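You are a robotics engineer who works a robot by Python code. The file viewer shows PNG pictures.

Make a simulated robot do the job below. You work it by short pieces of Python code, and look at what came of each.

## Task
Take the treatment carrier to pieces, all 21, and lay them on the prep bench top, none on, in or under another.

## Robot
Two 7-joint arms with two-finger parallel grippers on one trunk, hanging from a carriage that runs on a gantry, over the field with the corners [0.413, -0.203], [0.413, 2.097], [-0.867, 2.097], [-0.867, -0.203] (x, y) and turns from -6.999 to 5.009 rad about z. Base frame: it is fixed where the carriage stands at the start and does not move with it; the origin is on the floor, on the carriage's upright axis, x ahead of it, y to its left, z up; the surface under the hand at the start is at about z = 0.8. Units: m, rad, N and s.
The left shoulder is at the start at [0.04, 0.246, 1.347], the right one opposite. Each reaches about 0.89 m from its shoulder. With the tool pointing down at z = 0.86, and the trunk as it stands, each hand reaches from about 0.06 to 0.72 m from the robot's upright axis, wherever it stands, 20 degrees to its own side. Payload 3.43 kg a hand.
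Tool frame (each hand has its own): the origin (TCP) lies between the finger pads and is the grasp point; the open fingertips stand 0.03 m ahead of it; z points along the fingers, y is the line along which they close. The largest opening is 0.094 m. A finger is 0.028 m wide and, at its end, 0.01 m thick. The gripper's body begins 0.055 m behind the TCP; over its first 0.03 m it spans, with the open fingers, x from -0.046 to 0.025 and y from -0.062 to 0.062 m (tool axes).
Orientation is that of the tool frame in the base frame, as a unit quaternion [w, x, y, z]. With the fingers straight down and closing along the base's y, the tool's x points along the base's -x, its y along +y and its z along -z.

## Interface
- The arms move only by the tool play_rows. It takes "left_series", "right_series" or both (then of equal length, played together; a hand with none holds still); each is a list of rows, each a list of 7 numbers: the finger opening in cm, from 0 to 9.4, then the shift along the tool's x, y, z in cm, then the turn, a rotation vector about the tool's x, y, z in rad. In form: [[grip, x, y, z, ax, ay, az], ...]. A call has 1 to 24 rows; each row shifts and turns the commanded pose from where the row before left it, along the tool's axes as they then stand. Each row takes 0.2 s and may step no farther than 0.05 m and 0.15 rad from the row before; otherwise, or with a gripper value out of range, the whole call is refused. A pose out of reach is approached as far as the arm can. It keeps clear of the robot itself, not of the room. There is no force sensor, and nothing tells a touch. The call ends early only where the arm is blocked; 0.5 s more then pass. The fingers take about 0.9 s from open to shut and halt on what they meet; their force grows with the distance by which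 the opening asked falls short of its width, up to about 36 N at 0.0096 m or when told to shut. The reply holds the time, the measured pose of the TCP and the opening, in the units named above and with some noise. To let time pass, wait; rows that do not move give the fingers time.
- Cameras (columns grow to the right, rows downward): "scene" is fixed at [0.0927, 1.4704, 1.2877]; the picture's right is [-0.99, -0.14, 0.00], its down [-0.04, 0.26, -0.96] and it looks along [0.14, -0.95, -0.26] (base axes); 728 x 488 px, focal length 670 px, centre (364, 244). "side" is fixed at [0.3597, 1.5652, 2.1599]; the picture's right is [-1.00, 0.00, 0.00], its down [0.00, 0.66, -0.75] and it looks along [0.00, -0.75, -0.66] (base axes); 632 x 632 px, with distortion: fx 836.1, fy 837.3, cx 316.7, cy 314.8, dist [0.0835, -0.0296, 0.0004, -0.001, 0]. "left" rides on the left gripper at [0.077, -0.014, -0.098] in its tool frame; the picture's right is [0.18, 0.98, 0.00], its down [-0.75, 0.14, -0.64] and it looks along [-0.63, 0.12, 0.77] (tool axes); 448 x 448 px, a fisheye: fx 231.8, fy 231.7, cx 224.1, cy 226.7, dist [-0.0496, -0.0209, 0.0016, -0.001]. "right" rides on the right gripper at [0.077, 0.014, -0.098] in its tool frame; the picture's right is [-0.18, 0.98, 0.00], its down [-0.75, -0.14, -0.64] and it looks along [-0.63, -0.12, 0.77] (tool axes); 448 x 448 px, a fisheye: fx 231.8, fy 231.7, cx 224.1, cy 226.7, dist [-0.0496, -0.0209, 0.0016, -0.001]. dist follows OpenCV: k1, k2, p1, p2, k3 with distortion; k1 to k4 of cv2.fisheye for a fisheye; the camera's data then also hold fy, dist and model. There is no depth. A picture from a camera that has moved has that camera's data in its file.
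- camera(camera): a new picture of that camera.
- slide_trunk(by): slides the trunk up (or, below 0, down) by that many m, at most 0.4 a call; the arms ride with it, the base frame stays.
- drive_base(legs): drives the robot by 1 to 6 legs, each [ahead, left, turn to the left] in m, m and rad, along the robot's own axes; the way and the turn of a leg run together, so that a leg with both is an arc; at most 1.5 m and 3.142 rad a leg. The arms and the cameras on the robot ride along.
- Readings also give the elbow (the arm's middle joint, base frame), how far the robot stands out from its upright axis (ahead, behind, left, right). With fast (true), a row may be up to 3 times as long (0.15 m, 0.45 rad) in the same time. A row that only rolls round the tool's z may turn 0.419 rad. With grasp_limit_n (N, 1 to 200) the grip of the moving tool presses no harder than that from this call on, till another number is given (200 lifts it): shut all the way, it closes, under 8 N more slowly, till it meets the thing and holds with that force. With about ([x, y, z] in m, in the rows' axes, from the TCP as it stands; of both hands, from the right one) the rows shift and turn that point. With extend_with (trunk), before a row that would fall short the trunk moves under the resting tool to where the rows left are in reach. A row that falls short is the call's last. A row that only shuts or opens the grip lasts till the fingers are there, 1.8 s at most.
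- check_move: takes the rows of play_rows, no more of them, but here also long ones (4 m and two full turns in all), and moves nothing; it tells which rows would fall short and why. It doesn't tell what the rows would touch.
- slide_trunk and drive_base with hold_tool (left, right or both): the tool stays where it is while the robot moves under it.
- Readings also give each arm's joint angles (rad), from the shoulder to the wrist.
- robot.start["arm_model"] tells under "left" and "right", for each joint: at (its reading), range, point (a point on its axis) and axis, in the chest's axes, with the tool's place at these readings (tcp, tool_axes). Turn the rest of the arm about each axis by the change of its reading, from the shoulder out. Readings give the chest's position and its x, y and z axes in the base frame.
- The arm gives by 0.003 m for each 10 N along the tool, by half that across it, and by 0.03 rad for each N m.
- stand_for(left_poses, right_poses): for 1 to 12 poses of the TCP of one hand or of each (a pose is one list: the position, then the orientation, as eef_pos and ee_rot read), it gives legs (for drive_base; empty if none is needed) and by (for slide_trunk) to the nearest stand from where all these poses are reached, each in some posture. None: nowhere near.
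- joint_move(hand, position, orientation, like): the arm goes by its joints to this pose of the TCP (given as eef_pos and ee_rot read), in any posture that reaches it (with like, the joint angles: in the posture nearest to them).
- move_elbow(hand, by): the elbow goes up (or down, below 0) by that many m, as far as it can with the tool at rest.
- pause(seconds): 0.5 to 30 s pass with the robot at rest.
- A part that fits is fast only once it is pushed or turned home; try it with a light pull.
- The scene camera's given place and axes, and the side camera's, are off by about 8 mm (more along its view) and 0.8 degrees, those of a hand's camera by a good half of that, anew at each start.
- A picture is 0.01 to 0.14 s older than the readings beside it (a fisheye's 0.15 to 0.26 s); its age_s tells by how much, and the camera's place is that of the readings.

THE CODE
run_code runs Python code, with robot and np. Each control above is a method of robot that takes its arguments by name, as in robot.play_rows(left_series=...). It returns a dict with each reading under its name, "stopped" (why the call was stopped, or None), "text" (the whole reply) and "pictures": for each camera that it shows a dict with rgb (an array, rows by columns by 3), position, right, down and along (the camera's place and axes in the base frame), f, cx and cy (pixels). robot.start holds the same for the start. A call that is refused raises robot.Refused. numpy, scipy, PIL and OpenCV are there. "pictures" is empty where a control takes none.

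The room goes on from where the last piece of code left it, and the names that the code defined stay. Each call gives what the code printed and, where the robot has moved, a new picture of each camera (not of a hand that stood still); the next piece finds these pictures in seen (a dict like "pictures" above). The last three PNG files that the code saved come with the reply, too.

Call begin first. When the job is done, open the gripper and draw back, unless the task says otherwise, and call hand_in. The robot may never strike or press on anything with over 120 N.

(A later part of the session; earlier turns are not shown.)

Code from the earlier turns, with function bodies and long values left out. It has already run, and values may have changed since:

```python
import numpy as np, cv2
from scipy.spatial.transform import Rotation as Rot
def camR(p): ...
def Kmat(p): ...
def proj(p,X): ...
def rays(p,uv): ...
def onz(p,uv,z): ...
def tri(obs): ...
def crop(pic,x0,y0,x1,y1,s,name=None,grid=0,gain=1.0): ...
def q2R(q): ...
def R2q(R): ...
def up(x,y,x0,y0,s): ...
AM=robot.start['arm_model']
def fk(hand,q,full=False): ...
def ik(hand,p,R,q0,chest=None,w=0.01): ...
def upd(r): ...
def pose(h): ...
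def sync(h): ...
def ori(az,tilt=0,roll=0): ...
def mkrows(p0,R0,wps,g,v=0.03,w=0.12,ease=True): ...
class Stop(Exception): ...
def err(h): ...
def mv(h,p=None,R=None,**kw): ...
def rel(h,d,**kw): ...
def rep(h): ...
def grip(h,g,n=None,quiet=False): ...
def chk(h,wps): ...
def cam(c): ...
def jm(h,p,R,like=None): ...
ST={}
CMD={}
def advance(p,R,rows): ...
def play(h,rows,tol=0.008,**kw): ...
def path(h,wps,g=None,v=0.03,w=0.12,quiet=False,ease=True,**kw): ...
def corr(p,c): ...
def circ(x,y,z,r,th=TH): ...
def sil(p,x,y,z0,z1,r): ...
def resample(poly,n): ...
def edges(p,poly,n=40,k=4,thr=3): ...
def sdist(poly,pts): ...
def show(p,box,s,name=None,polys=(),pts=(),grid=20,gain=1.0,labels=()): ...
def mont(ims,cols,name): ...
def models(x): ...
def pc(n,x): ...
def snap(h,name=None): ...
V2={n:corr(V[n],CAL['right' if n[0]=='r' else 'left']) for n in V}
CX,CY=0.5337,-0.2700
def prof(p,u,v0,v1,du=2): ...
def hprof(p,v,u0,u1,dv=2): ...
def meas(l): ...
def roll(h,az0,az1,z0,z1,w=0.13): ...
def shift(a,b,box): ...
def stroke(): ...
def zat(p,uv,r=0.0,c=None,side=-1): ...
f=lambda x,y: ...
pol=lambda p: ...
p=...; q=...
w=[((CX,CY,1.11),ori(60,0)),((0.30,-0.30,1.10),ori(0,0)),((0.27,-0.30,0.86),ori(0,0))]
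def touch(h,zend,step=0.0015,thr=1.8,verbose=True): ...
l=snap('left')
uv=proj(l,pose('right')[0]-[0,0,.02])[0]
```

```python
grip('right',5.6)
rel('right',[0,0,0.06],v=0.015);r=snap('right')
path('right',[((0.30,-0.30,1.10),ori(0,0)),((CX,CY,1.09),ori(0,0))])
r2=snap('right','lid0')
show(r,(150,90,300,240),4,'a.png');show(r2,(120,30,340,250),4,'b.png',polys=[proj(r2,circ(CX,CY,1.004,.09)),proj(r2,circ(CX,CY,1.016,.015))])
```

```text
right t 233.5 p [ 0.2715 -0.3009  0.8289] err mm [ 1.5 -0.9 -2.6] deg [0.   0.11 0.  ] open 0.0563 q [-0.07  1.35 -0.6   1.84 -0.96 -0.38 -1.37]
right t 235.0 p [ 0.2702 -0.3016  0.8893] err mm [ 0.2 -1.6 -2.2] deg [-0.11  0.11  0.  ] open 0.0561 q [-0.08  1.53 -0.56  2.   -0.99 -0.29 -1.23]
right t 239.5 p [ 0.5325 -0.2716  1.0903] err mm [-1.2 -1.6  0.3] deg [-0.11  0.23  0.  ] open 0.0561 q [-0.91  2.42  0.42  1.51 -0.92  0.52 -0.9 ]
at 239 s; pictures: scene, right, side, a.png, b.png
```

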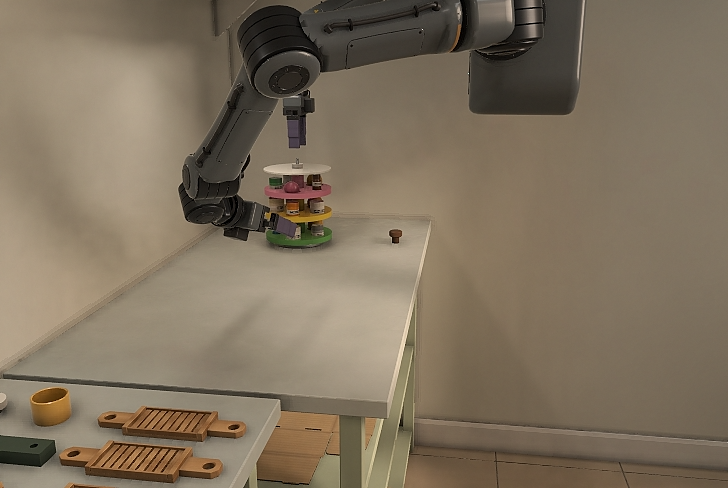

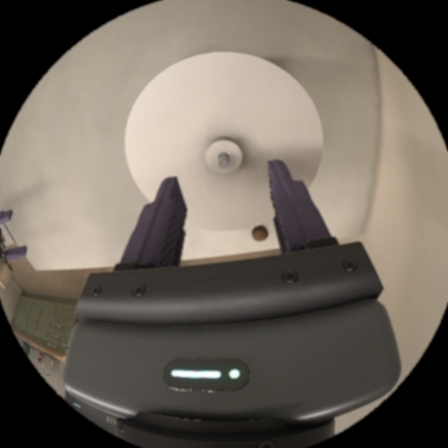

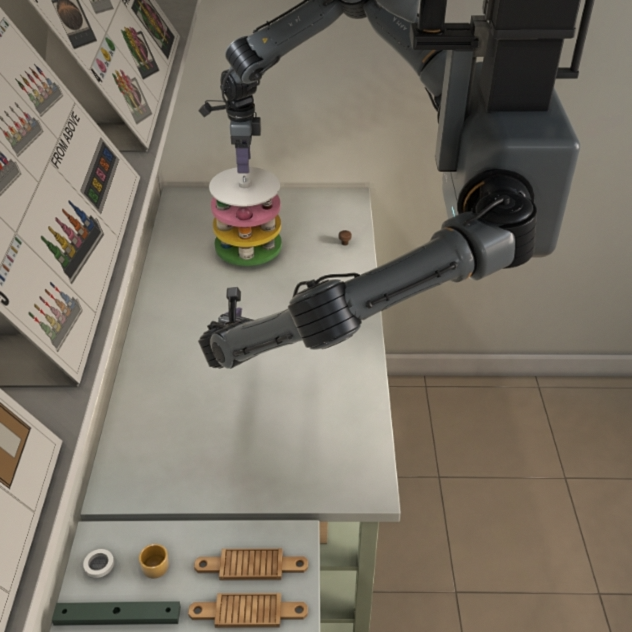

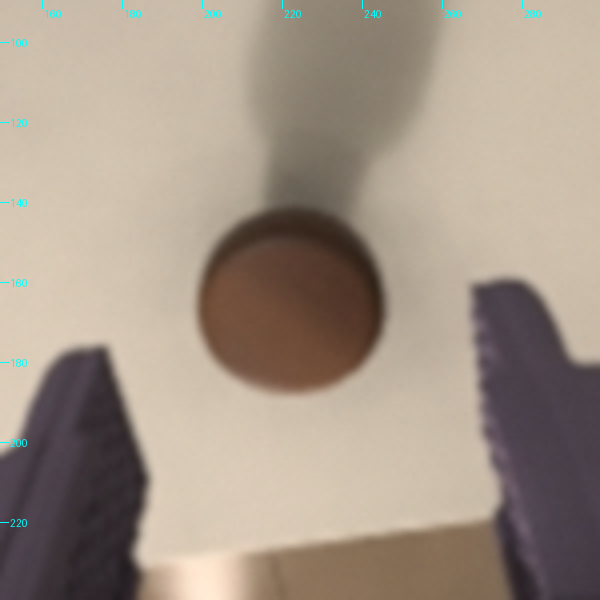

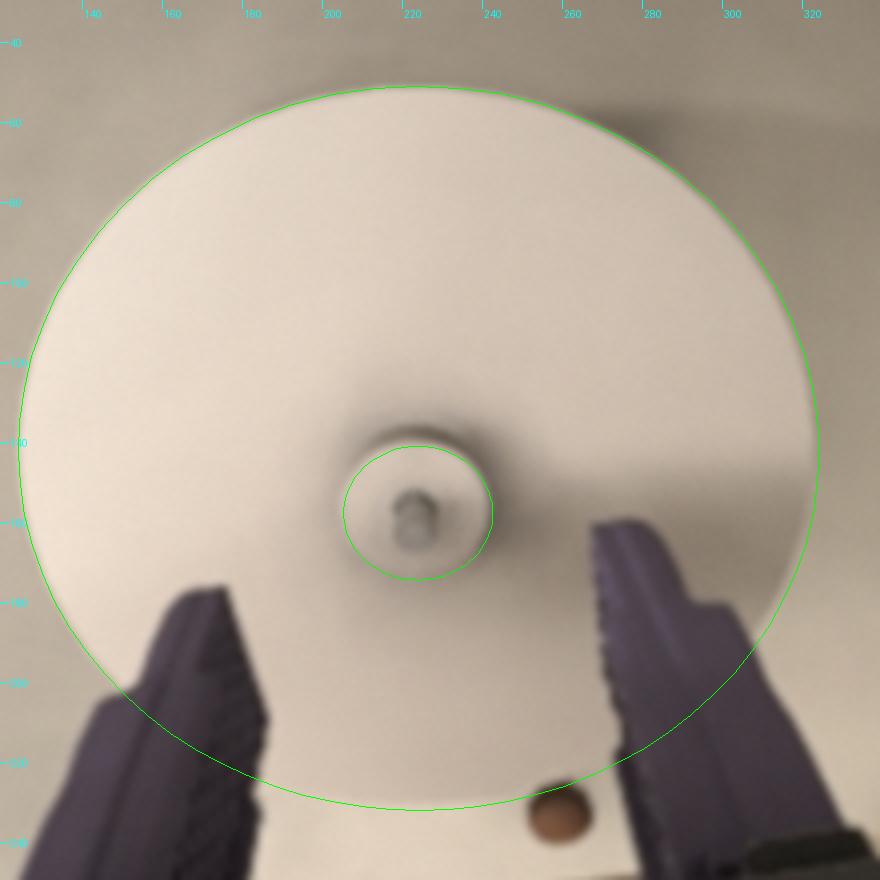

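```python
def fine(h,target,tol=0.7,n=2):
    """nudge the command so that the measured TCP comes to target"""
    for i in range(n):
        e=pose(h)[0]-np.asarray(target)
        if np.abs(e).max()*1000<=tol: break
        rel(h,-np.clip(e,-.004,.004)*0.9,v=0.003,quiet=True)
    return np.round((pose(h)[0]-np.asarray(target))*1000,1)
T=(CX,CY+0.0003,1.0362)
mv('right',(CX,CY,1.039),None,v=0.012);print(fine('right',T))
grip('right',0,n=30)
rel('right',[0,0,0.006],v=0.002);l0=snap('left')
rel('right',[0,0,0.04],v=0.005)
l=snap('left');r=snap('right');s=cam('scene')
mont([show(s,(240,110,360,260),5),show(l,(80,0,200,110),5)],2,'a.png')
```

```text
right t 241.3 p [ 0.5341 -0.2696  1.0391] err mm [0.4 0.4 0.1] deg [-0.11  0.11  0.  ] open 0.0561 q [-1.04  2.43  0.42  1.48 -0.83  0.46 -0.87]
[ 1.  -2.6 -1.1]
right t 243.8 p [ 0.5342 -0.2708  1.0343] err mm [ 0.3  0.5 -2.2] deg [0.   0.23 0.11] open 0.0288 q [-1.04  2.43  0.42  1.47 -0.82  0.46 -0.87]
right t 244.7 p [ 0.5349 -0.2713  1.0415] err mm [ 1.  0. -1.] deg [0.   0.11 0.  ] open 0.0288 q [-1.03  2.43  0.42  1.48 -0.83  0.47 -0.87]
right t 247.0 p [ 0.5332 -0.2717  1.0826] err mm [-0.7 -0.4  0.1] deg [0.   0.23 0.11] open 0.0288 q [-0.93  2.43  0.4   1.5  -0.88  0.52 -0.89]
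at 247 s; pictures: scene, right, side, a.png
```

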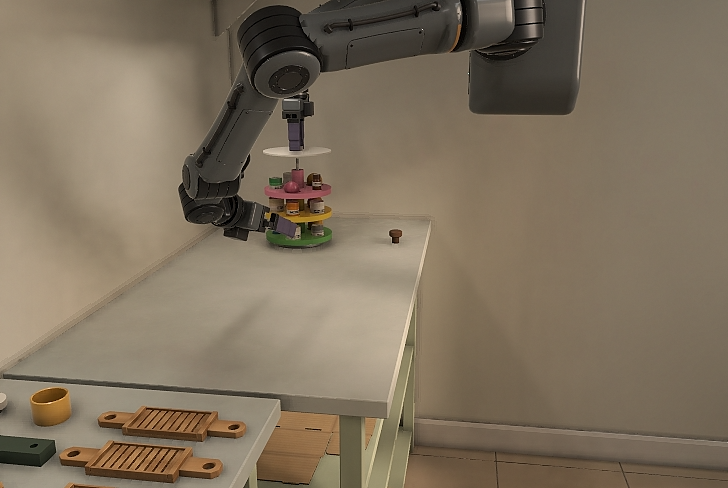

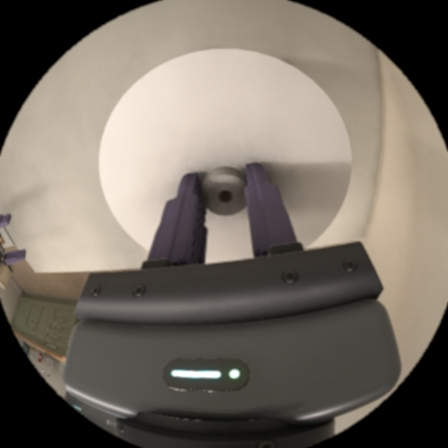

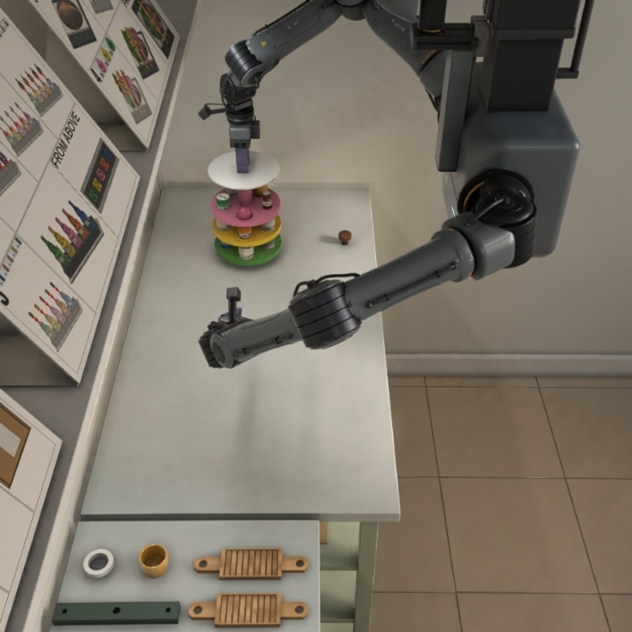

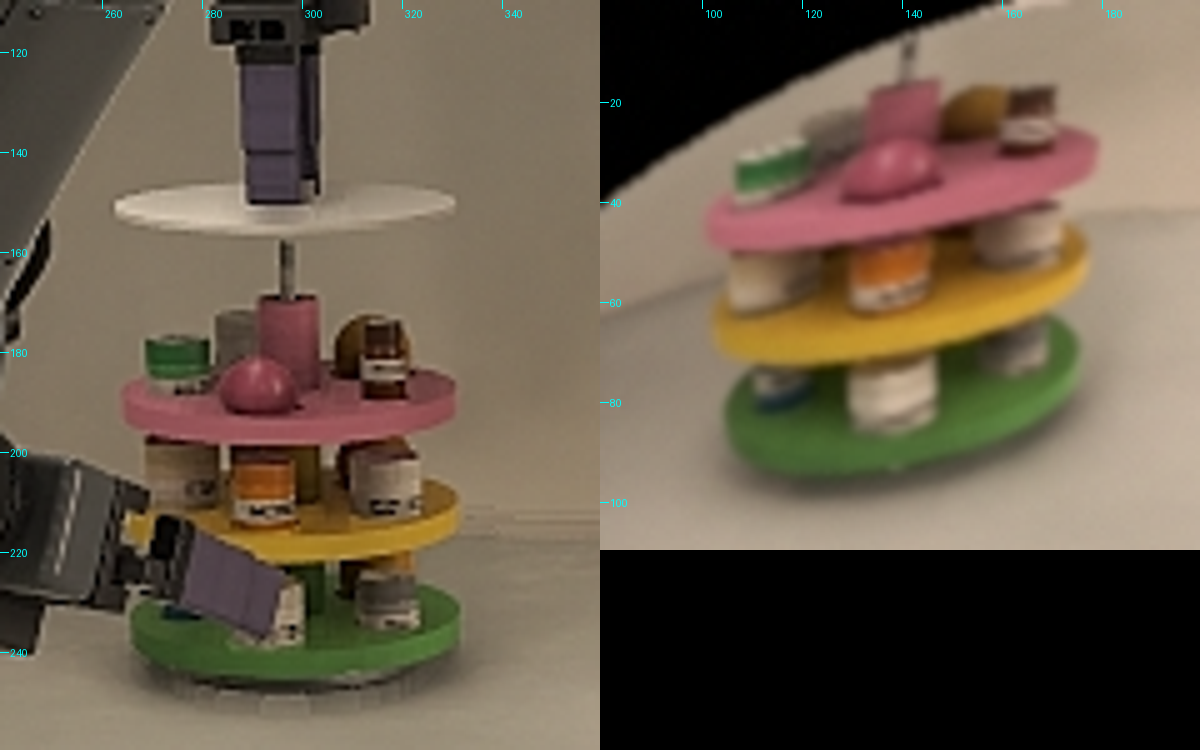

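```python
w=[((CX,CY,1.10),ori(0,0)),((0.335,-0.45,1.09),ori(0,0)),((0.335,-0.45,0.87),ori(0,0))]
print(chk('right',w+[((0.335,-0.45,0.83),ori(0,0))]))
path('right',w,v=0.025);print(ST['right_elbow'],ST['stands out'])
mv('right',(0.335,-0.45,0.8435),None,v=0.008)
touch('right',0.831)
```

```text
every row is in reach
right t 253.4 p [ 0.3348 -0.45    0.8707] err mm [-0.2  0.   0.7] deg [0.   0.23 0.11] open 0.0288 q [-1.17  1.98  0.11  1.48 -0.49  0.24 -1.25]
[0.1749, -0.3869, 1.372] [0.598, 0.094, 0.482, 0.665]
NOT PLAYED: right hand would fall short: row 2, 3, 4, 5 (row 2: joint 1 at its end (1 is at the shoulder); short by 0.005 m and 0.0 rad; another posture of the arm reaches the last pose; with extend_with the robot looks for a place from which the rows are in reach)
Traceback (most recent call last):
  File "code39", line 5, in <module>
    mv('right',(0.335,-0.45,0.8435),None,v=0.008)
    ~~^^^^^^^^^^^^^^^^^^^^^^^^^^^^^^^^^^^^^^^^^^^
Stop: reach
at 253 s; pictures: scene, right, side
```

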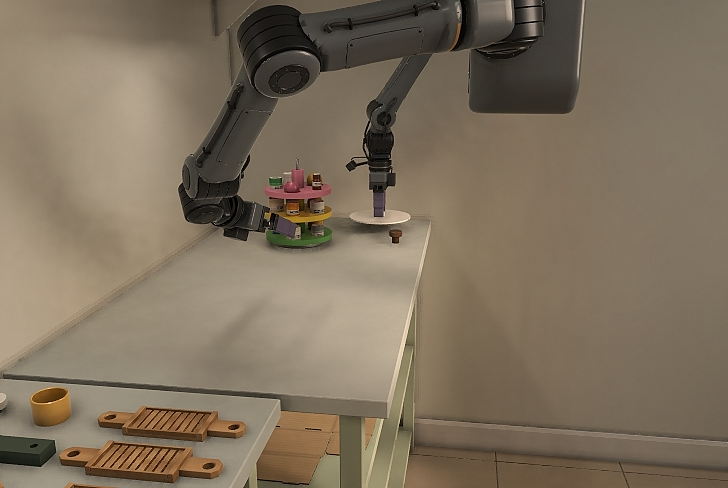

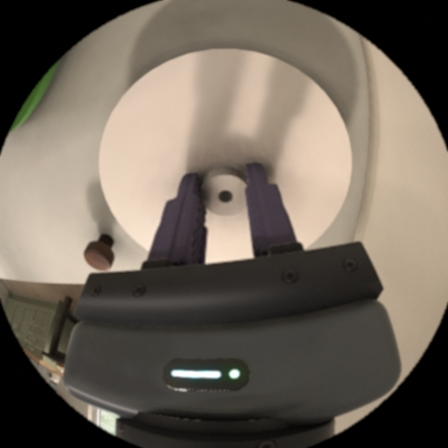

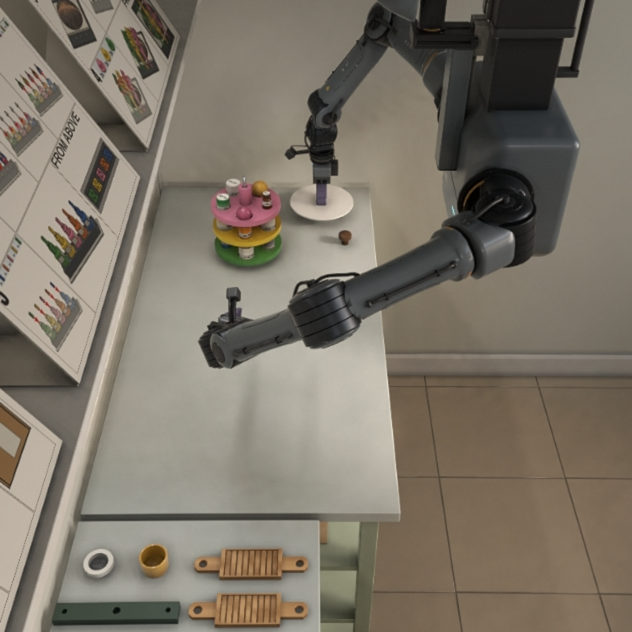

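```python
r=upd(robot.move_elbow(hand='right',by=-0.06));rep('right');print(ST['right_elbow'],ST['stands out'],r['stopped'])
mv('right',(0.335,-0.45,0.8435),None,v=0.008)
touch('right',0.831)
```

```text
right t 253.8 p [ 0.3345 -0.45    0.8709] err mm [-0.5  0.   0.9] deg [0.   0.23 0.  ] open 0.0288 q [-1.17  1.97  0.11  1.48 -0.49  0.24 -1.25]
[0.1749, -0.3869, 1.372] [0.598, 0.094, 0.483, 0.665] None
NOT PLAYED: right hand would fall short: row 2, 3, 4, 5 (row 2: joint 1 at its end (1 is at the shoulder); short by 0.005 m and 0.0 rad; another posture of the arm reaches the last pose; with extend_with the robot looks for a place from which the rows are in reach)
Traceback (most recent call last):
  File "code40", line 3, in <module>
    mv('right',(0.335,-0.45,0.8435),None,v=0.008)
    ~~^^^^^^^^^^^^^^^^^^^^^^^^^^^^^^^^^^^^^^^^^^^
Stop: reach
at 254 s; pictures: scene, side
```

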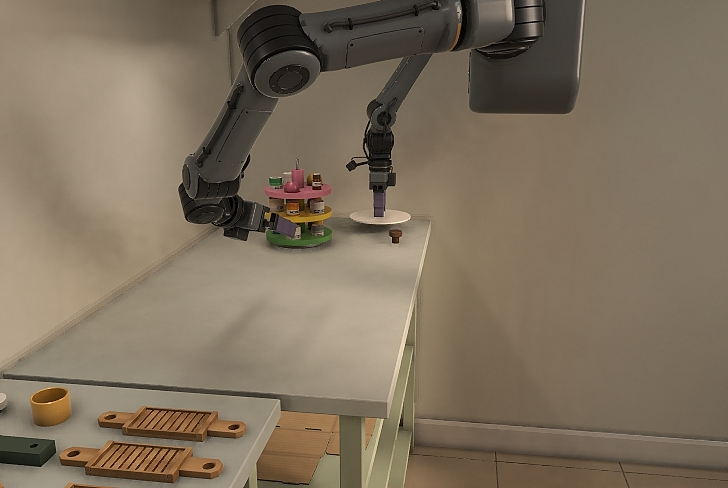

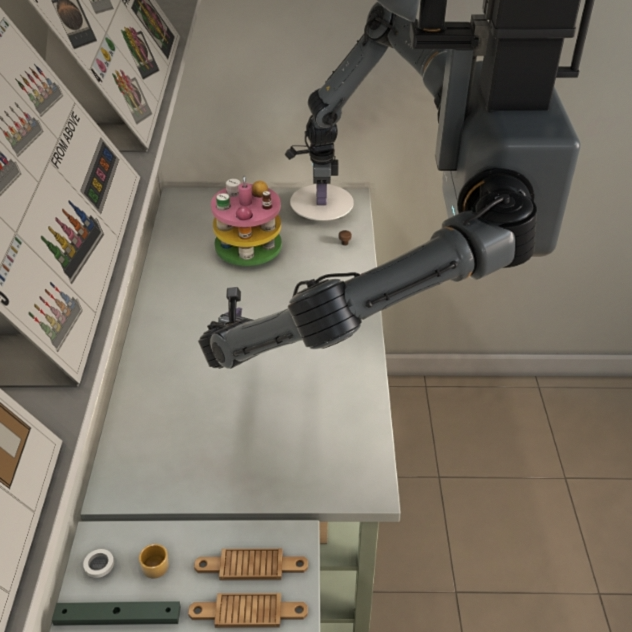

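```python
r=upd(robot.slide_trunk(by=-0.10,hold_tool='both'));print(r['text']);rep('right');rep('left')
```

```text
time: 255.9
left_eef_pos: [0.4803, 0.2181, 0.9688]
left_ee_rot: [-0.44, -0.483, 0.691, -0.309]
left_opening: 0.0941
left_joint angles: [1.648, 0.641, -2.213, 1.58, -0.042, 0.885, -2.061]
left_elbow: [0.3299, 0.5941, 1.2542]
right_eef_pos: [0.333, -0.4487, 0.8711]
right_ee_rot: [0.0, 1.0, 0.001, -0.002]
right_opening: 0.0288
right_joint angles: [-0.571, 1.965, -0.248, 1.653, -0.702, 0.269, -1.3]
right_elbow: [0.1286, -0.3946, 1.3379]
trunk travel left (down, up): [-0.4, 0.381]
robot x, y, heading: [-0.0004, 0.1677, -0.003]
stands out: [0.596, 0.094, 0.513, 0.664]
chest position: [0.0003, 0.1677, 1.2487]
chest axes: [[1.0, -0.0049, -0.0001], [0.0049, 1.0, 0.0001], [0.0001, -0.0001, 1.0]]
right t 255.9 p [ 0.333  -0.4487  0.8711] err mm [-2.   1.3  1.1] deg [0.   0.23 0.11] open 0.0288 q [-0.57  1.96 -0.25  1.65 -0.7   0.27 -1.3 ]
left t 255.9 p [0.4803 0.2181 0.9688] err mm [ 0.3 -1.9 -1.2] deg [-0.09 -0.09 -0.02] open 0.0941 q [ 1.65  0.64 -2.21  1.58 -0.04  0.88 -2.06]
at 256 s; pictures: scene, side
```

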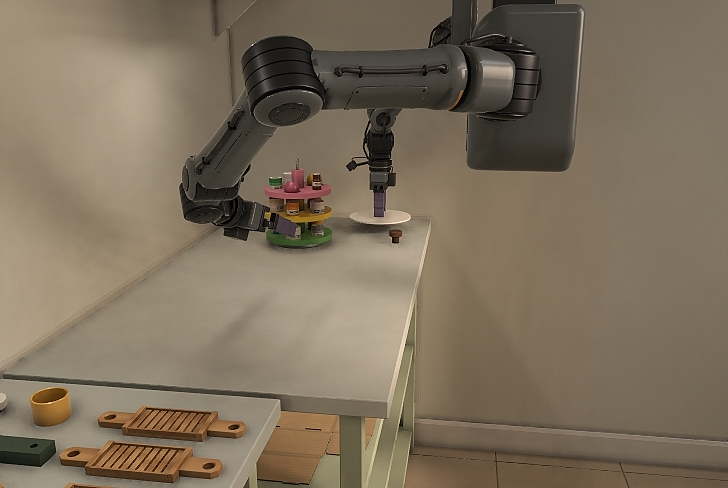

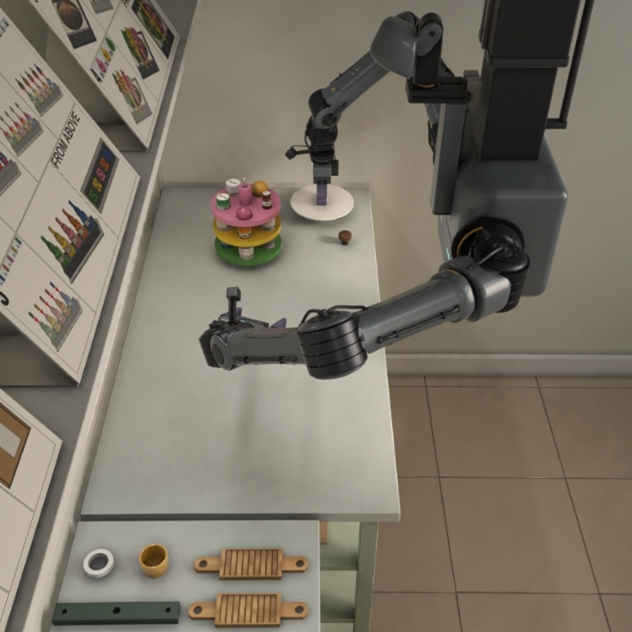

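```python
mv('right',(0.335,-0.45,0.8435),None,v=0.008)
touch('right',0.831)
```

```text
right t 257.4 p [ 0.3335 -0.448   0.8437] err mm [-1.5  2.   0.2] deg [-0.11  0.23  0.  ] open 0.0288 q [-0.72  1.94 -0.15  1.61 -0.66  0.25 -1.3 ]
[(0.842, 0.8438, 1.8), (0.8405, 0.8417, 1.2), (0.839, 0.84, 1.0), (0.8375, 0.84, 2.5), (0.836, 0.8364, 0.4), (0.8345, 0.8353, 0.8), (0.833, 0.8343, 1.3), (0.8315, 0.8353, 3.8)]
at 261 s; pictures: scene, right, side
```

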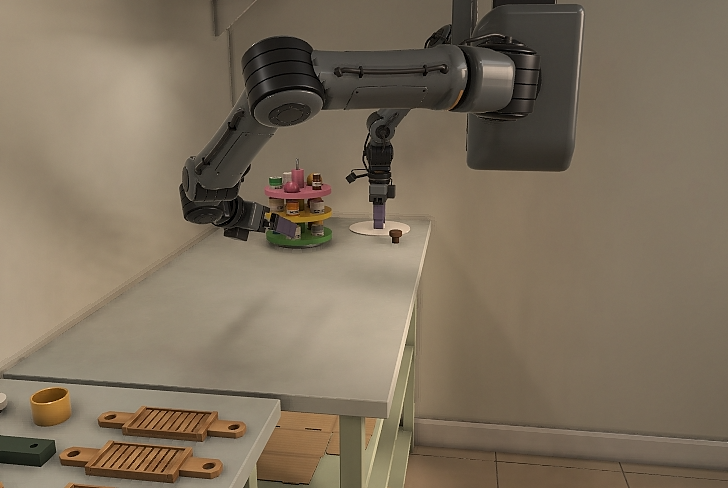

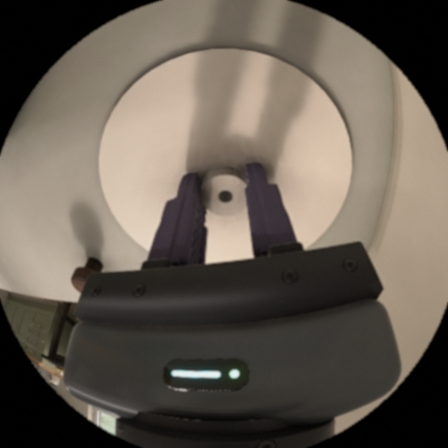

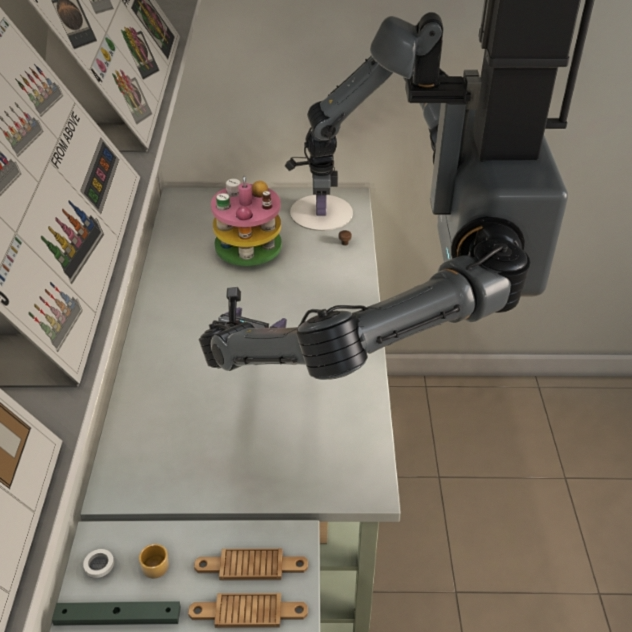

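```python
rel('right',[0,0,0.0025],v=0.003,quiet=True)
grip('right',6.0)
rel('right',[0,0,0.05],v=0.015,quiet=True)
path('right',[((0.36,-0.36,1.08),ori(0,0)),((0.47,-0.27,1.085),ori(0,15))],g=9.0);a=snap('right','p1')
mv('right',(0.534,-0.27,1.085),ori(-90,0),w=0.145);b=snap('right','p2')
show(a,(110,20,340,250),4,'a.png');show(b,(110,20,340,250),4,'b.png')
```

```text
right t 262.5 p [ 0.3336 -0.4479  0.8348] err mm [-1.4  2.1  0.8] deg [0.   0.11 0.  ] open 0.0601 q [-0.78  1.94 -0.11  1.59 -0.65  0.24 -1.3 ]
right t 267.8 p [ 0.4678 -0.2689  1.0858] err mm [-2.2  1.1  0.8] deg [ 0.27  0.05 -0.31] open 0.0899 q [-0.31  2.28  0.1   1.98 -0.81  0.32 -0.78]
right t 270.8 p [ 0.5315 -0.2694  1.0859] err mm [-2.5  0.6  0.9] deg [ 0.   -0.16 -0.16] open 0.0899 q [-0.75  2.43  0.46  1.49 -1.12  0.62  0.58]
at 271 s; pictures: scene, right, side, a.png, b.png
```

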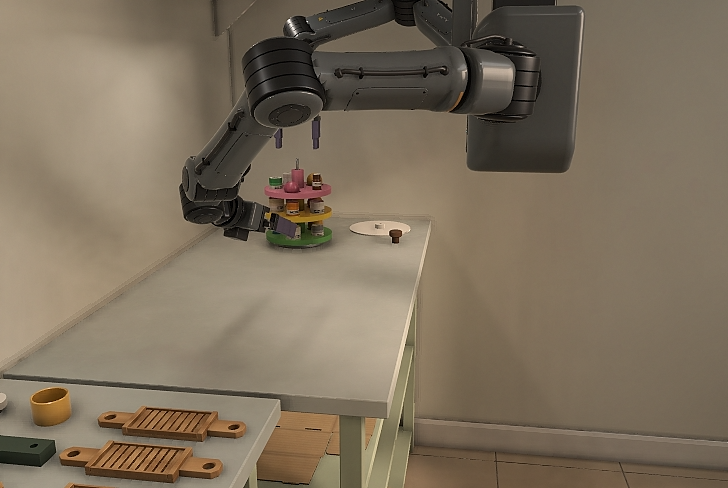

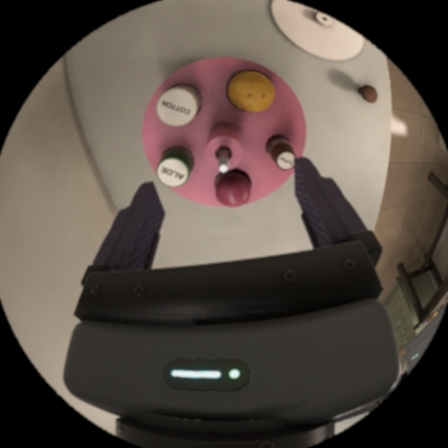

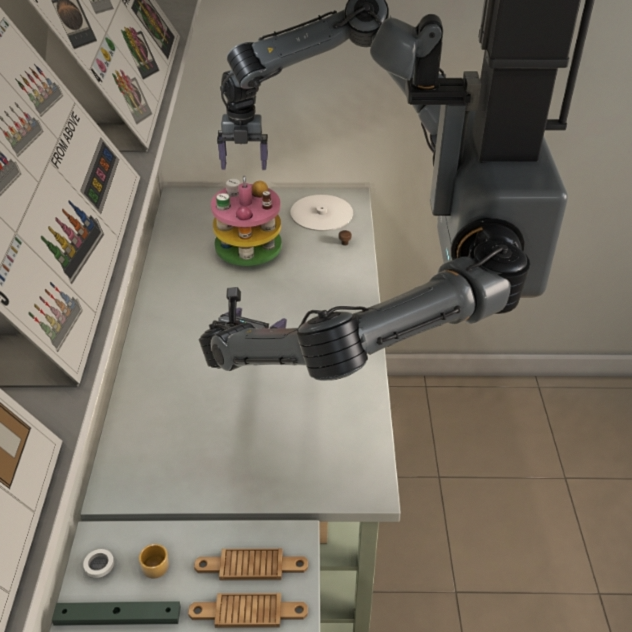

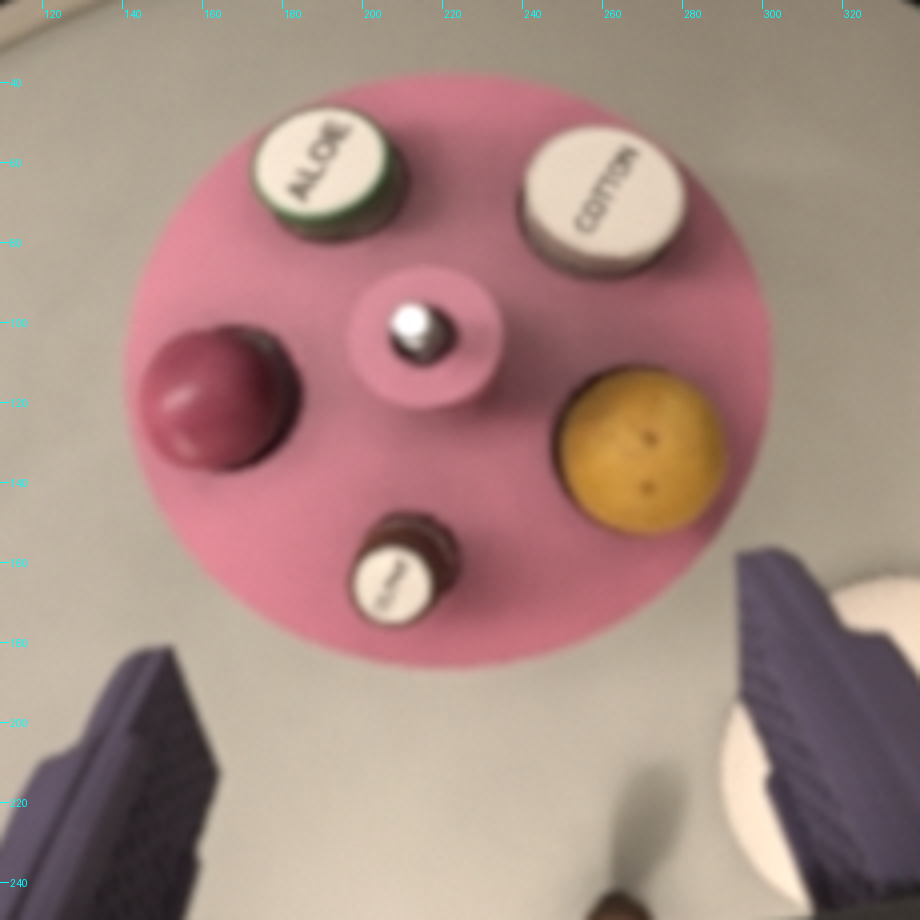

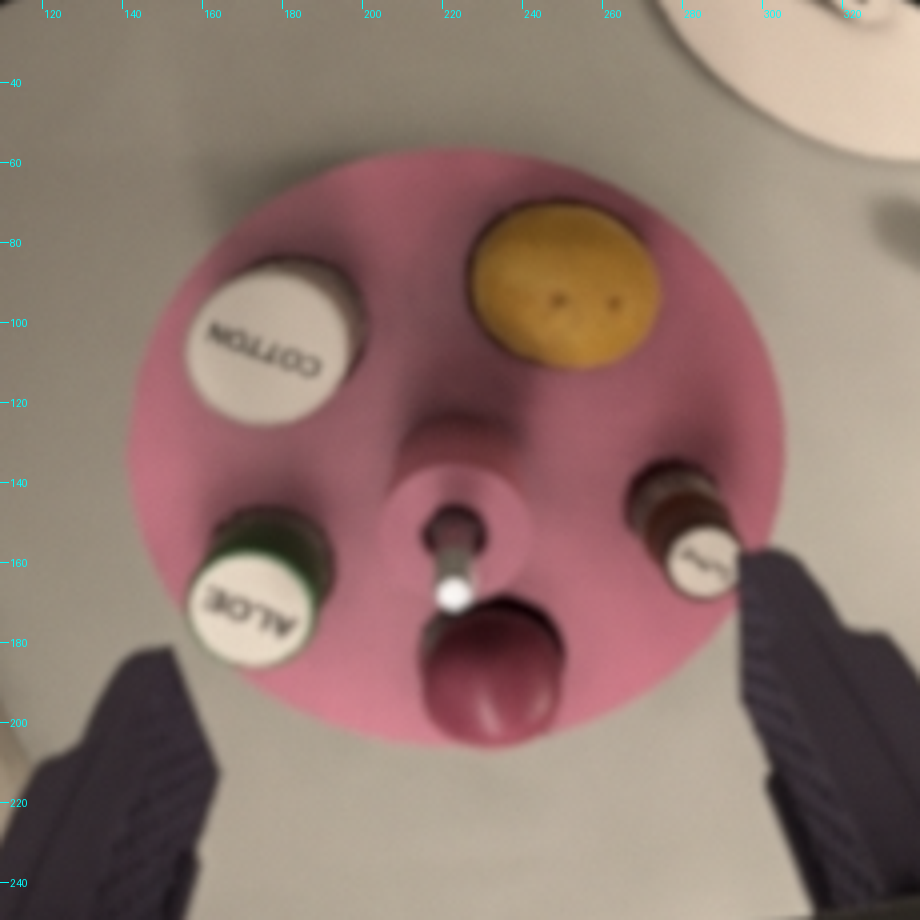

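```python
f=lambda x,y:(110+x/4-.5,20+y/4-.5)
pk={'aloe':((322,162),(251,608),(256,162)),'cotton':((605,192),(268,345),(526,195)),'clove':((392,584),(704,563),(354,584)),'sponge':((642,451),(565,285),(560,451)),'egg':((212,400),(492,677),(142,400))}
IT={}
for n,(u1,u2,e) in pk.items():
    X,res=tri([(V2['p1'],f(*u1)),(V2['p2'],f(*u2))]);rr=np.linalg.norm(onz(V2['p1'],f(*e),X[2])-X)
    d=X[:2]-[CX,CY];IT[n]=X;print(n,X,res,'dia',round(2*rr,4),'R',np.linalg.norm(d).round(4),'ang',np.degrees(np.arctan2(d[1],d[0])).round(1))
print('rod',tri([(V2['p1'],f(411,321)),(V2['p2'],f(454,594))]),'hub',tri([(V2['p1'],f(425,337)),(V2['p2'],f(455,533))]))
rng=np.random.default_rng(0)
rg=np.array(AM['right']['range'])
def sols(h,p,R,chest,n=14):
    rg=np.array(AM[h]['range']);out=[]
    for i in range(n):
        q,e1,e2=ik(h,p,R,rng.uniform(rg[:,0],rg[:,1]),chest,w=0.002)
        if e1<1e-3 and e2<0.01:
            out.append((np.minimum(q-rg[:,0],rg[:,1]-q).min(),q,chest[1]@fk(h,q,True)[2][3]+chest[0]))
    return sorted(out,key=lambda o:-o[0])
ch=(np.array(ST['chest position']),np.eye(3))
for p in [(0.534,-0.27,0.98),(0.37,0.0,0.83),(0.37,0.25,0.83)]:
    print(p)
    for m,q,el in sols('right',p,ori(0,0),ch)[:6]: print('  ',round(m,2),q.round(2),el.round(2))
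```

```text
aloe [ 0.5919 -0.2512  0.9736] [[-0.0, 0.0], [0.0, -0.0]] dia 0.0342 R 0.0611 ang 17.9
cotton [ 0.5704 -0.3174  0.9709] [[0.1, 0.4], [-0.5, 0.2]] dia 0.0388 R 0.06 ang -52.2
clove [ 0.4793 -0.2505  0.987 ] [[0.1, 0.3], [-0.3, 0.0]] dia 0.0181 R 0.0578 ang 160.2
sponge [ 0.5001 -0.3167  0.9541] [[0.1, 0.3], [-0.4, 0.1]] dia 0.0434 R 0.0575 ang -125.7
egg [ 0.5361 -0.2061  0.9523] [[-0.0, -0.1], [0.1, -0.0]] dia 0.0422 R 0.0639 ang 87.8
rod (array([ 0.5352, -0.2695,  1.026 ]), [[0.2, 0.6], [-0.6, 0.2]]) hub (array([ 0.5353, -0.269 ,  0.9935]), [[0.1, 0.3], [-0.3, 0.1]])
(0.534, -0.27, 0.98)
   0.1 [-0.9   2.47  0.32  1.52 -0.79  0.54 -0.83] [ 0.27 -0.28  1.39]
   0.05 [-0.88  2.52  0.24  1.54 -0.7   0.57 -0.78] [ 0.27 -0.27  1.4 ]
   0.05 [ 1.79  0.95 -1.94  1.38 -1.42  0.16 -1.16] [ 0.26 -0.34  1.29]
   0.05 [-0.88  2.52  0.24  1.54 -0.7   0.57 -0.78] [ 0.27 -0.27  1.4 ]
   0.05 [ 2.14  0.02  2.52  1.55  0.62  0.59 -0.01] [ 0.34 -0.1   1.41]
   0.05 [-1.1   2.28  0.77  1.44 -1.18  0.35 -1.04] [ 0.26 -0.32  1.33]
(0.37, 0.0, 0.83)
   0.05 [ 1.2   0.7  -1.62  1.98 -1.42 -0.37 -0.31] [ 0.3  -0.27  1.14]
   0.05 [ 1.86  0.37 -2.52  2.06 -0.7  -0.1  -0.06] [ 0.36 -0.18  1.32]
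(0.37, 0.25, 0.83)
   0.21 [ 1.42 -0.09 -1.89  1.52 -1.26 -0.13  0.03] [ 0.37 -0.02  1.19]
   0.08 [ 1.3  -0.06 -1.75  1.48 -1.39 -0.25 -0.03] [ 0.36 -0.03  1.15]
   0.08 [ 0.26 -0.12 -0.91  1.65  0.38 -1.93 -2.59] [ 0.14 -0.01  0.93]
   0.05 [ 1.28 -0.05 -1.71  1.47 -1.42 -0.28 -0.04] [ 0.36 -0.03  1.15]
at 271 s; pictures: none, as the robot has not moved
```

```python
lib5=r'''
def _prep(h):
    m=AM[h];A=np.array(m['axis'],float);A/=np.linalg.norm(A,axis=1,keepdims=True)
    K=np.array([[[0,-a[2],a[1]],[a[2],0,-a[0]],[-a[1],a[0],0]] for a in A])
    Rt=np.array(m['tool_axes']).T;u,s,vt=np.linalg.svd(Rt)
    return A,K,K@K,np.array(m['point'],float),np.array(m['at']),np.array(m['tcp']),u@vt,np.array(m['range'])
PK={h:_prep(h) for h in('left','right')}
def bfk(h,Q):
    A,K,K2,Pp,at,tcp,Rt,rg=PK[h];n=len(Q);R=np.tile(np.eye(3),(n,1,1));t=np.zeros((n,3));ax=[];pt=[]
    for i in range(7):
        ax.append(R@A[i]);pt.append(R@Pp[i]+t);d=(Q[:,i]-at[i])[:,None,None]
        Ri=np.eye(3)+np.sin(d)*K[i]+(1-np.cos(d))*K2[i];ti=Pp[i]-Ri@Pp[i]
        t=np.einsum('nij,nj->ni',R,ti)+t;R=R@Ri
    return R@tcp+t,R@Rt,np.stack(ax,1),np.stack(pt,1)
def bik(h,Pl,Rl,Q0,it=120):
    rg=PK[h][7];Q=Q0.copy()
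    for k in range(it):
        p,R,ax,pt=bfk(h,Q);J=np.concatenate([np.cross(ax,p[:,None]-pt)*3,ax],2).transpose(0,2,1)
        e=np.c_[(Pl-p)*3,Rot.from_matrix(Rl@R.transpose(0,2,1)).as_rotvec()]
        Ji=J.transpose(0,2,1)@np.linalg.inv(J@J.transpose(0,2,1)+0.003*np.eye(6))
        g=np.exp(-np.clip(Q-rg[:,0],-.3,9)/.15)-np.exp(-np.clip(rg[:,1]-Q,-.3,9)/.15)
        ng=g-np.einsum('nij,nj->ni',Ji@J,g);ng=ng/(np.abs(g).sum(1,keepdims=True)+.05)*(0.12 if k<it-15 else 0)
        dq=np.einsum('nij,nj->ni',Ji,e);dq/=np.maximum(1,np.abs(dq).max(1,keepdims=True)/.25)
        Q=Q+dq+ng
    p,R,ax,pt=bfk(h,Q);ok=(np.linalg.norm(Pl-p,axis=1)<.002)&(np.linalg.norm(Rot.from_matrix(Rl@R.transpose(0,2,1)).as_rotvec(),axis=1)<.01)
    m=np.minimum(Q-rg[:,0],rg[:,1]-Q).min(1);m[~ok]=-9
    return Q,m,pt[:,3]
'''
open('lib5.py','w').write(lib5);exec(lib5)
qB=np.array([1.6,0.4,-2.0,1.7,-0.9,0.0,-0.4])
xs=[0.25,0.35,0.45,0.55,0.65];ys=[-0.55,-0.45,-0.35,-0.25,-0.15,-0.05,0.05,0.15]
for tilt in (0,20,35):
  for dz in (-0.27,-0.40,-0.50):
    Pl=np.array([[x,y,dz] for x in xs for y in ys]);Rl=np.tile(ori(0,tilt),(len(Pl),1,1))
    Q,m,el=bik('right',Pl,Rl,np.tile(qB,(len(Pl),1)))
    print('tilt',tilt,'dz',dz);print(np.clip(m,-1,1).reshape(len(xs),-1).round(2))
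```

```text
tilt 0 dz -0.27
[[ 0.37  0.12 -0.08 -0.16 -0.09  0.09  0.3   0.06]
 [-0.1  -0.03  0.13  0.17  0.22  0.36  0.37  0.11]
 [ 0.11  0.15  0.23  0.31  0.38  0.44  0.35  0.07]
 [ 0.19  0.23  0.27  0.32  0.36  0.39  0.23 -0.14]
 [-0.4   0.11  0.24  0.28  0.29  0.18 -0.28 -1.  ]]
tilt 0 dz -0.4
[[ 0.48  0.31  0.15  0.09  0.14  0.29  0.26  0.05]
 [ 0.31  0.31  0.33  0.35  0.39  0.42  0.34  0.09]
 [ 0.35  0.35  0.37  0.39  0.41  0.42  0.33  0.04]
 [ 0.36  0.37  0.38  0.4   0.4   0.39  0.19 -0.23]
 [-1.   -0.04  0.35  0.35  0.33 -0.08 -1.   -1.  ]]
tilt 0 dz -0.5
[[ 0.72  0.53  0.4   0.36  0.4   0.38  0.31  0.09]
 [ 0.57  0.54  0.5   0.46  0.44  0.42  0.35  0.1 ]
 [ 0.52  0.51  0.49  0.47  0.46  0.44  0.3  -0.07]
 [ 0.39  0.48  0.48  0.46  0.45  0.41  0.01 -1.  ]
 [-1.   -1.   -0.18 -0.06 -0.26 -1.   -1.   -1.  ]]
tilt 20 dz -0.27
[[ 0.26 -0.02 -0.25 -0.35 -0.26 -0.04  0.09 -0.09]
 [ 0.45  0.21  0.04 -0.03  0.02  0.19  0.25  0.03]
 [ 0.3   0.29  0.31  0.3   0.34  0.42  0.33  0.09]
 [ 0.4   0.39  0.39  0.4   0.42  0.42  0.34  0.06]
 [ 0.45  0.45  0.44  0.44  0.43  0.41  0.21 -0.24]]
tilt 20 dz -0.4
[[ 0.42  0.19  0.03 -0.03  0.04  0.21  0.05 -0.1 ]
 [ 0.6   0.38  0.24  0.2   0.25  0.34  0.24  0.04]
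 [ 0.68  0.63  0.53  0.48  0.43  0.41  0.34  0.11]
 [ 0.64  0.61  0.57  0.53  0.49  0.45  0.35  0.06]
 [ 0.61  0.61  0.58  0.55  0.51  0.46  0.14 -1.  ]]
tilt 20 dz -0.5
[[ 0.64  0.43  0.29  0.25  0.33  0.22  0.15  0.01]
 [ 0.81  0.6   0.48  0.44  0.5   0.37  0.29  0.15]
 [ 0.9   0.86  0.74  0.68  0.56  0.47  0.38  0.19]
 [ 0.81  0.78  0.73  0.67  0.59  0.52  0.36 -0.22]
 [ 0.03  0.65  0.71  0.67  0.62  0.39 -0.65 -1.  ]]
tilt 35 dz -0.27
[[ 0.21 -0.06 -0.29 -0.41 -0.32 -0.08 -0.13 -0.26]
 [ 0.36  0.12 -0.06 -0.14 -0.07  0.11  0.09 -0.08]
 [ 0.59  0.37  0.22  0.17  0.22  0.36  0.25  0.04]
 [ 0.65  0.61  0.54  0.48  0.43  0.41  0.35  0.11]
 [ 0.67  0.64  0.6   0.55  0.5   0.46  0.34  0.03]]
tilt 35 dz -0.4
[[ 0.41  0.18  0.03 -0.02 -0.15 -0.12 -0.17 -0.26]
 [ 0.54  0.32  0.18  0.13  0.21  0.18  0.08 -0.06]
 [ 0.76  0.55  0.42  0.38  0.45  0.34  0.27  0.11]
 [ 0.97  0.85  0.73  0.69  0.59  0.47  0.38  0.22]
 [ 0.9   0.87  0.82  0.75  0.67  0.59  0.38  0.06]]
tilt 35 dz -0.5
[[ 0.67  0.46  0.33 -0.57  0.31 -0.05 -0.06 -0.11]
 [ 0.78  0.58  0.45  0.4   0.44  0.59  0.14  0.33]
 [ 0.99  0.78  0.66  0.61  0.66  0.8   0.58  0.3 ]
 [ 1.    1.    0.95  0.91  0.95  0.76  0.49  0.18]
 [ 0.61  0.95  1.    0.98  0.82  0.58  0.28 -1.  ]]
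at 271 s; pictures: none, as the robot has not moved
```

```python
mv('right',(0.50,-0.22,1.10),ori(-30,10),w=0.145)
mv('left',(0.46,0.30,1.0),ori(-100,65))
r=upd(robot.slide_trunk(by=0.05));sync('left');sync('right')
r=upd(robot.drive_base(legs=[[0,0.15,0]]));sync('left');sync('right');print(r['stopped'],ST['chest position'])
c=np.array(ST['chest position']);pt=np.array([0.45,0.0,1.08])
Q,m,el=bik('right',(pt-c)[None],ori(0,15)[None],qB[None]);print(Q,m,el+c,pose('right')[0])
jm('right',pt,ori(0,15),like=Q[0]);print(ST['right_elbow'],ST['stands out'])
```

```text
right t 273.1 p [ 0.499  -0.2182  1.0996] err mm [-1.   1.8 -0.4] deg [0.09 0.11 0.09] open 0.0899 q [-0.59  2.36  0.5   1.85 -1.1   0.37 -0.21]
left t 274.6 p [0.4578 0.2978 0.9968] err mm [-2.2 -2.2 -3.2] deg [-0.22 -0.34 -0.07] open 0.0941 q [ 1.71  0.97 -2.17  1.81 -0.2   0.79 -2.13]
None [0.0007, 0.314, 1.2968]
[[ 2.2068  1.0594 -2.2076  2.1644 -1.2171 -0.0179 -0.527 ]] [0.249] [[ 0.2027 -0.2154  1.3933]] [ 0.498  -0.0754  1.1508]
right t 283.9 p [ 0.4494 -0.0012  1.0791] err mm [-0.6 -1.2 -0.9] deg [0.1  0.3  0.13] open 0.0899 q [ 2.14  1.06 -2.12  2.15 -1.25 -0.02 -0.54]
[0.2041, -0.2193, 1.3857] [0.544, 0.094, 0.593, 0.608]
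at 284 s; pictures: scene, right, left, side
```

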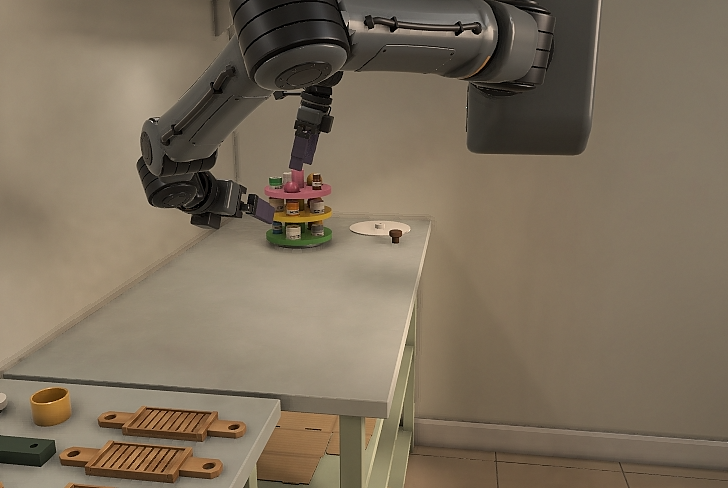

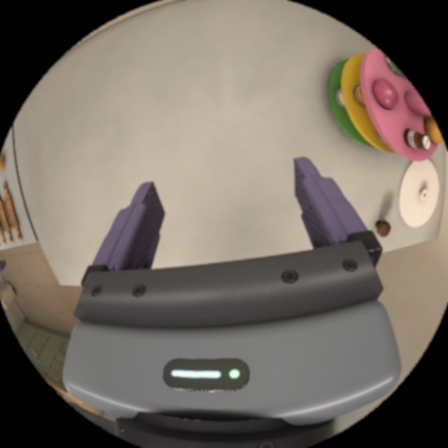

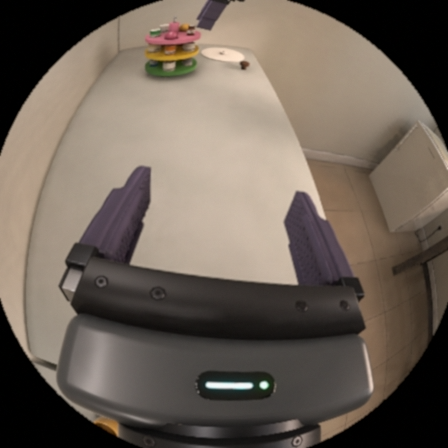

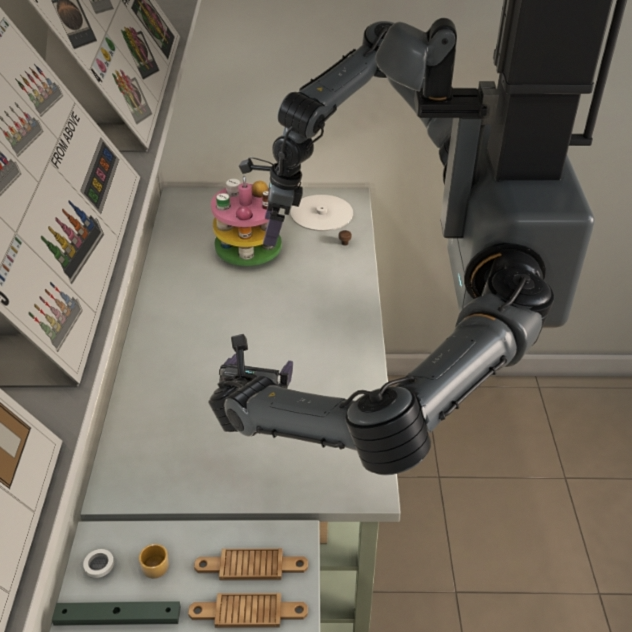

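```python
mv('right',(0.45,0.06,1.085),ori(0,15))
r=upd(robot.drive_base(legs=[[0,-0.17,0]]));sync('left');sync('right');print(r['stopped'],ST['chest position'],pose('right')[0],pose('left')[0])
mv('left',(0.47,0.20,0.94),ori(-95,80));print(ST['left_elbow'])
mv('right',(0.41,-0.20,1.03),ori(-25,50));a=snap('right','p3');print(ST['right_elbow'],ST['stands out'])
mv('right',(0.47,-0.15,1.03),ori(-60,45));b=snap('right','p4');print(ST['right_elbow'],ST['stands out'])
show(a,(110,0,340,230),4,'a.png');show(b,(110,0,340,230),4,'b.png')
```

```text
right t 285.3 p [0.4513 0.0597 1.085 ] err mm [ 1.3 -0.3  0. ] deg [0.08 0.18 0.24] open 0.0899 q [ 2.11  0.9  -2.08  2.18 -1.24 -0.01 -0.35]
None [-0.0003, 0.1464, 1.2972] [ 0.4491 -0.1091  1.0858] [0.4578 0.273  1.0468]
left t 289.5 p [0.4712 0.2049 0.9402] err mm [1.2 4.9 0.2] deg [ 0.1  -0.   -0.29] open 0.0941 q [ 1.21  0.75 -1.99  1.52  0.16  0.8  -2.11]
[0.2893, 0.601, 1.1899]
right t 292.4 p [ 0.4092 -0.1972  1.0306] err mm [-0.8  2.8  0.6] deg [-0.01  0.23  0.  ] open 0.0899 q [ 1.97  0.89 -2.39  2.46 -1.46 -1.02  0.52]
[0.2555, -0.3531, 1.3645] [0.541, 0.094, 0.538, 0.575]
right t 294.4 p [ 0.4689 -0.1464  1.0286] err mm [-1.1  3.6 -1.4] deg [ 0.11 -0.19 -0.09] open 0.0899 q [ 2.1   0.19 -2.53  2.05 -1.33 -0.2   1.16]
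[0.3384, -0.1478, 1.4464] [0.541, 0.094, 0.538, 0.365]
at 294 s; pictures: scene, right, left, side, a.png, b.png
```

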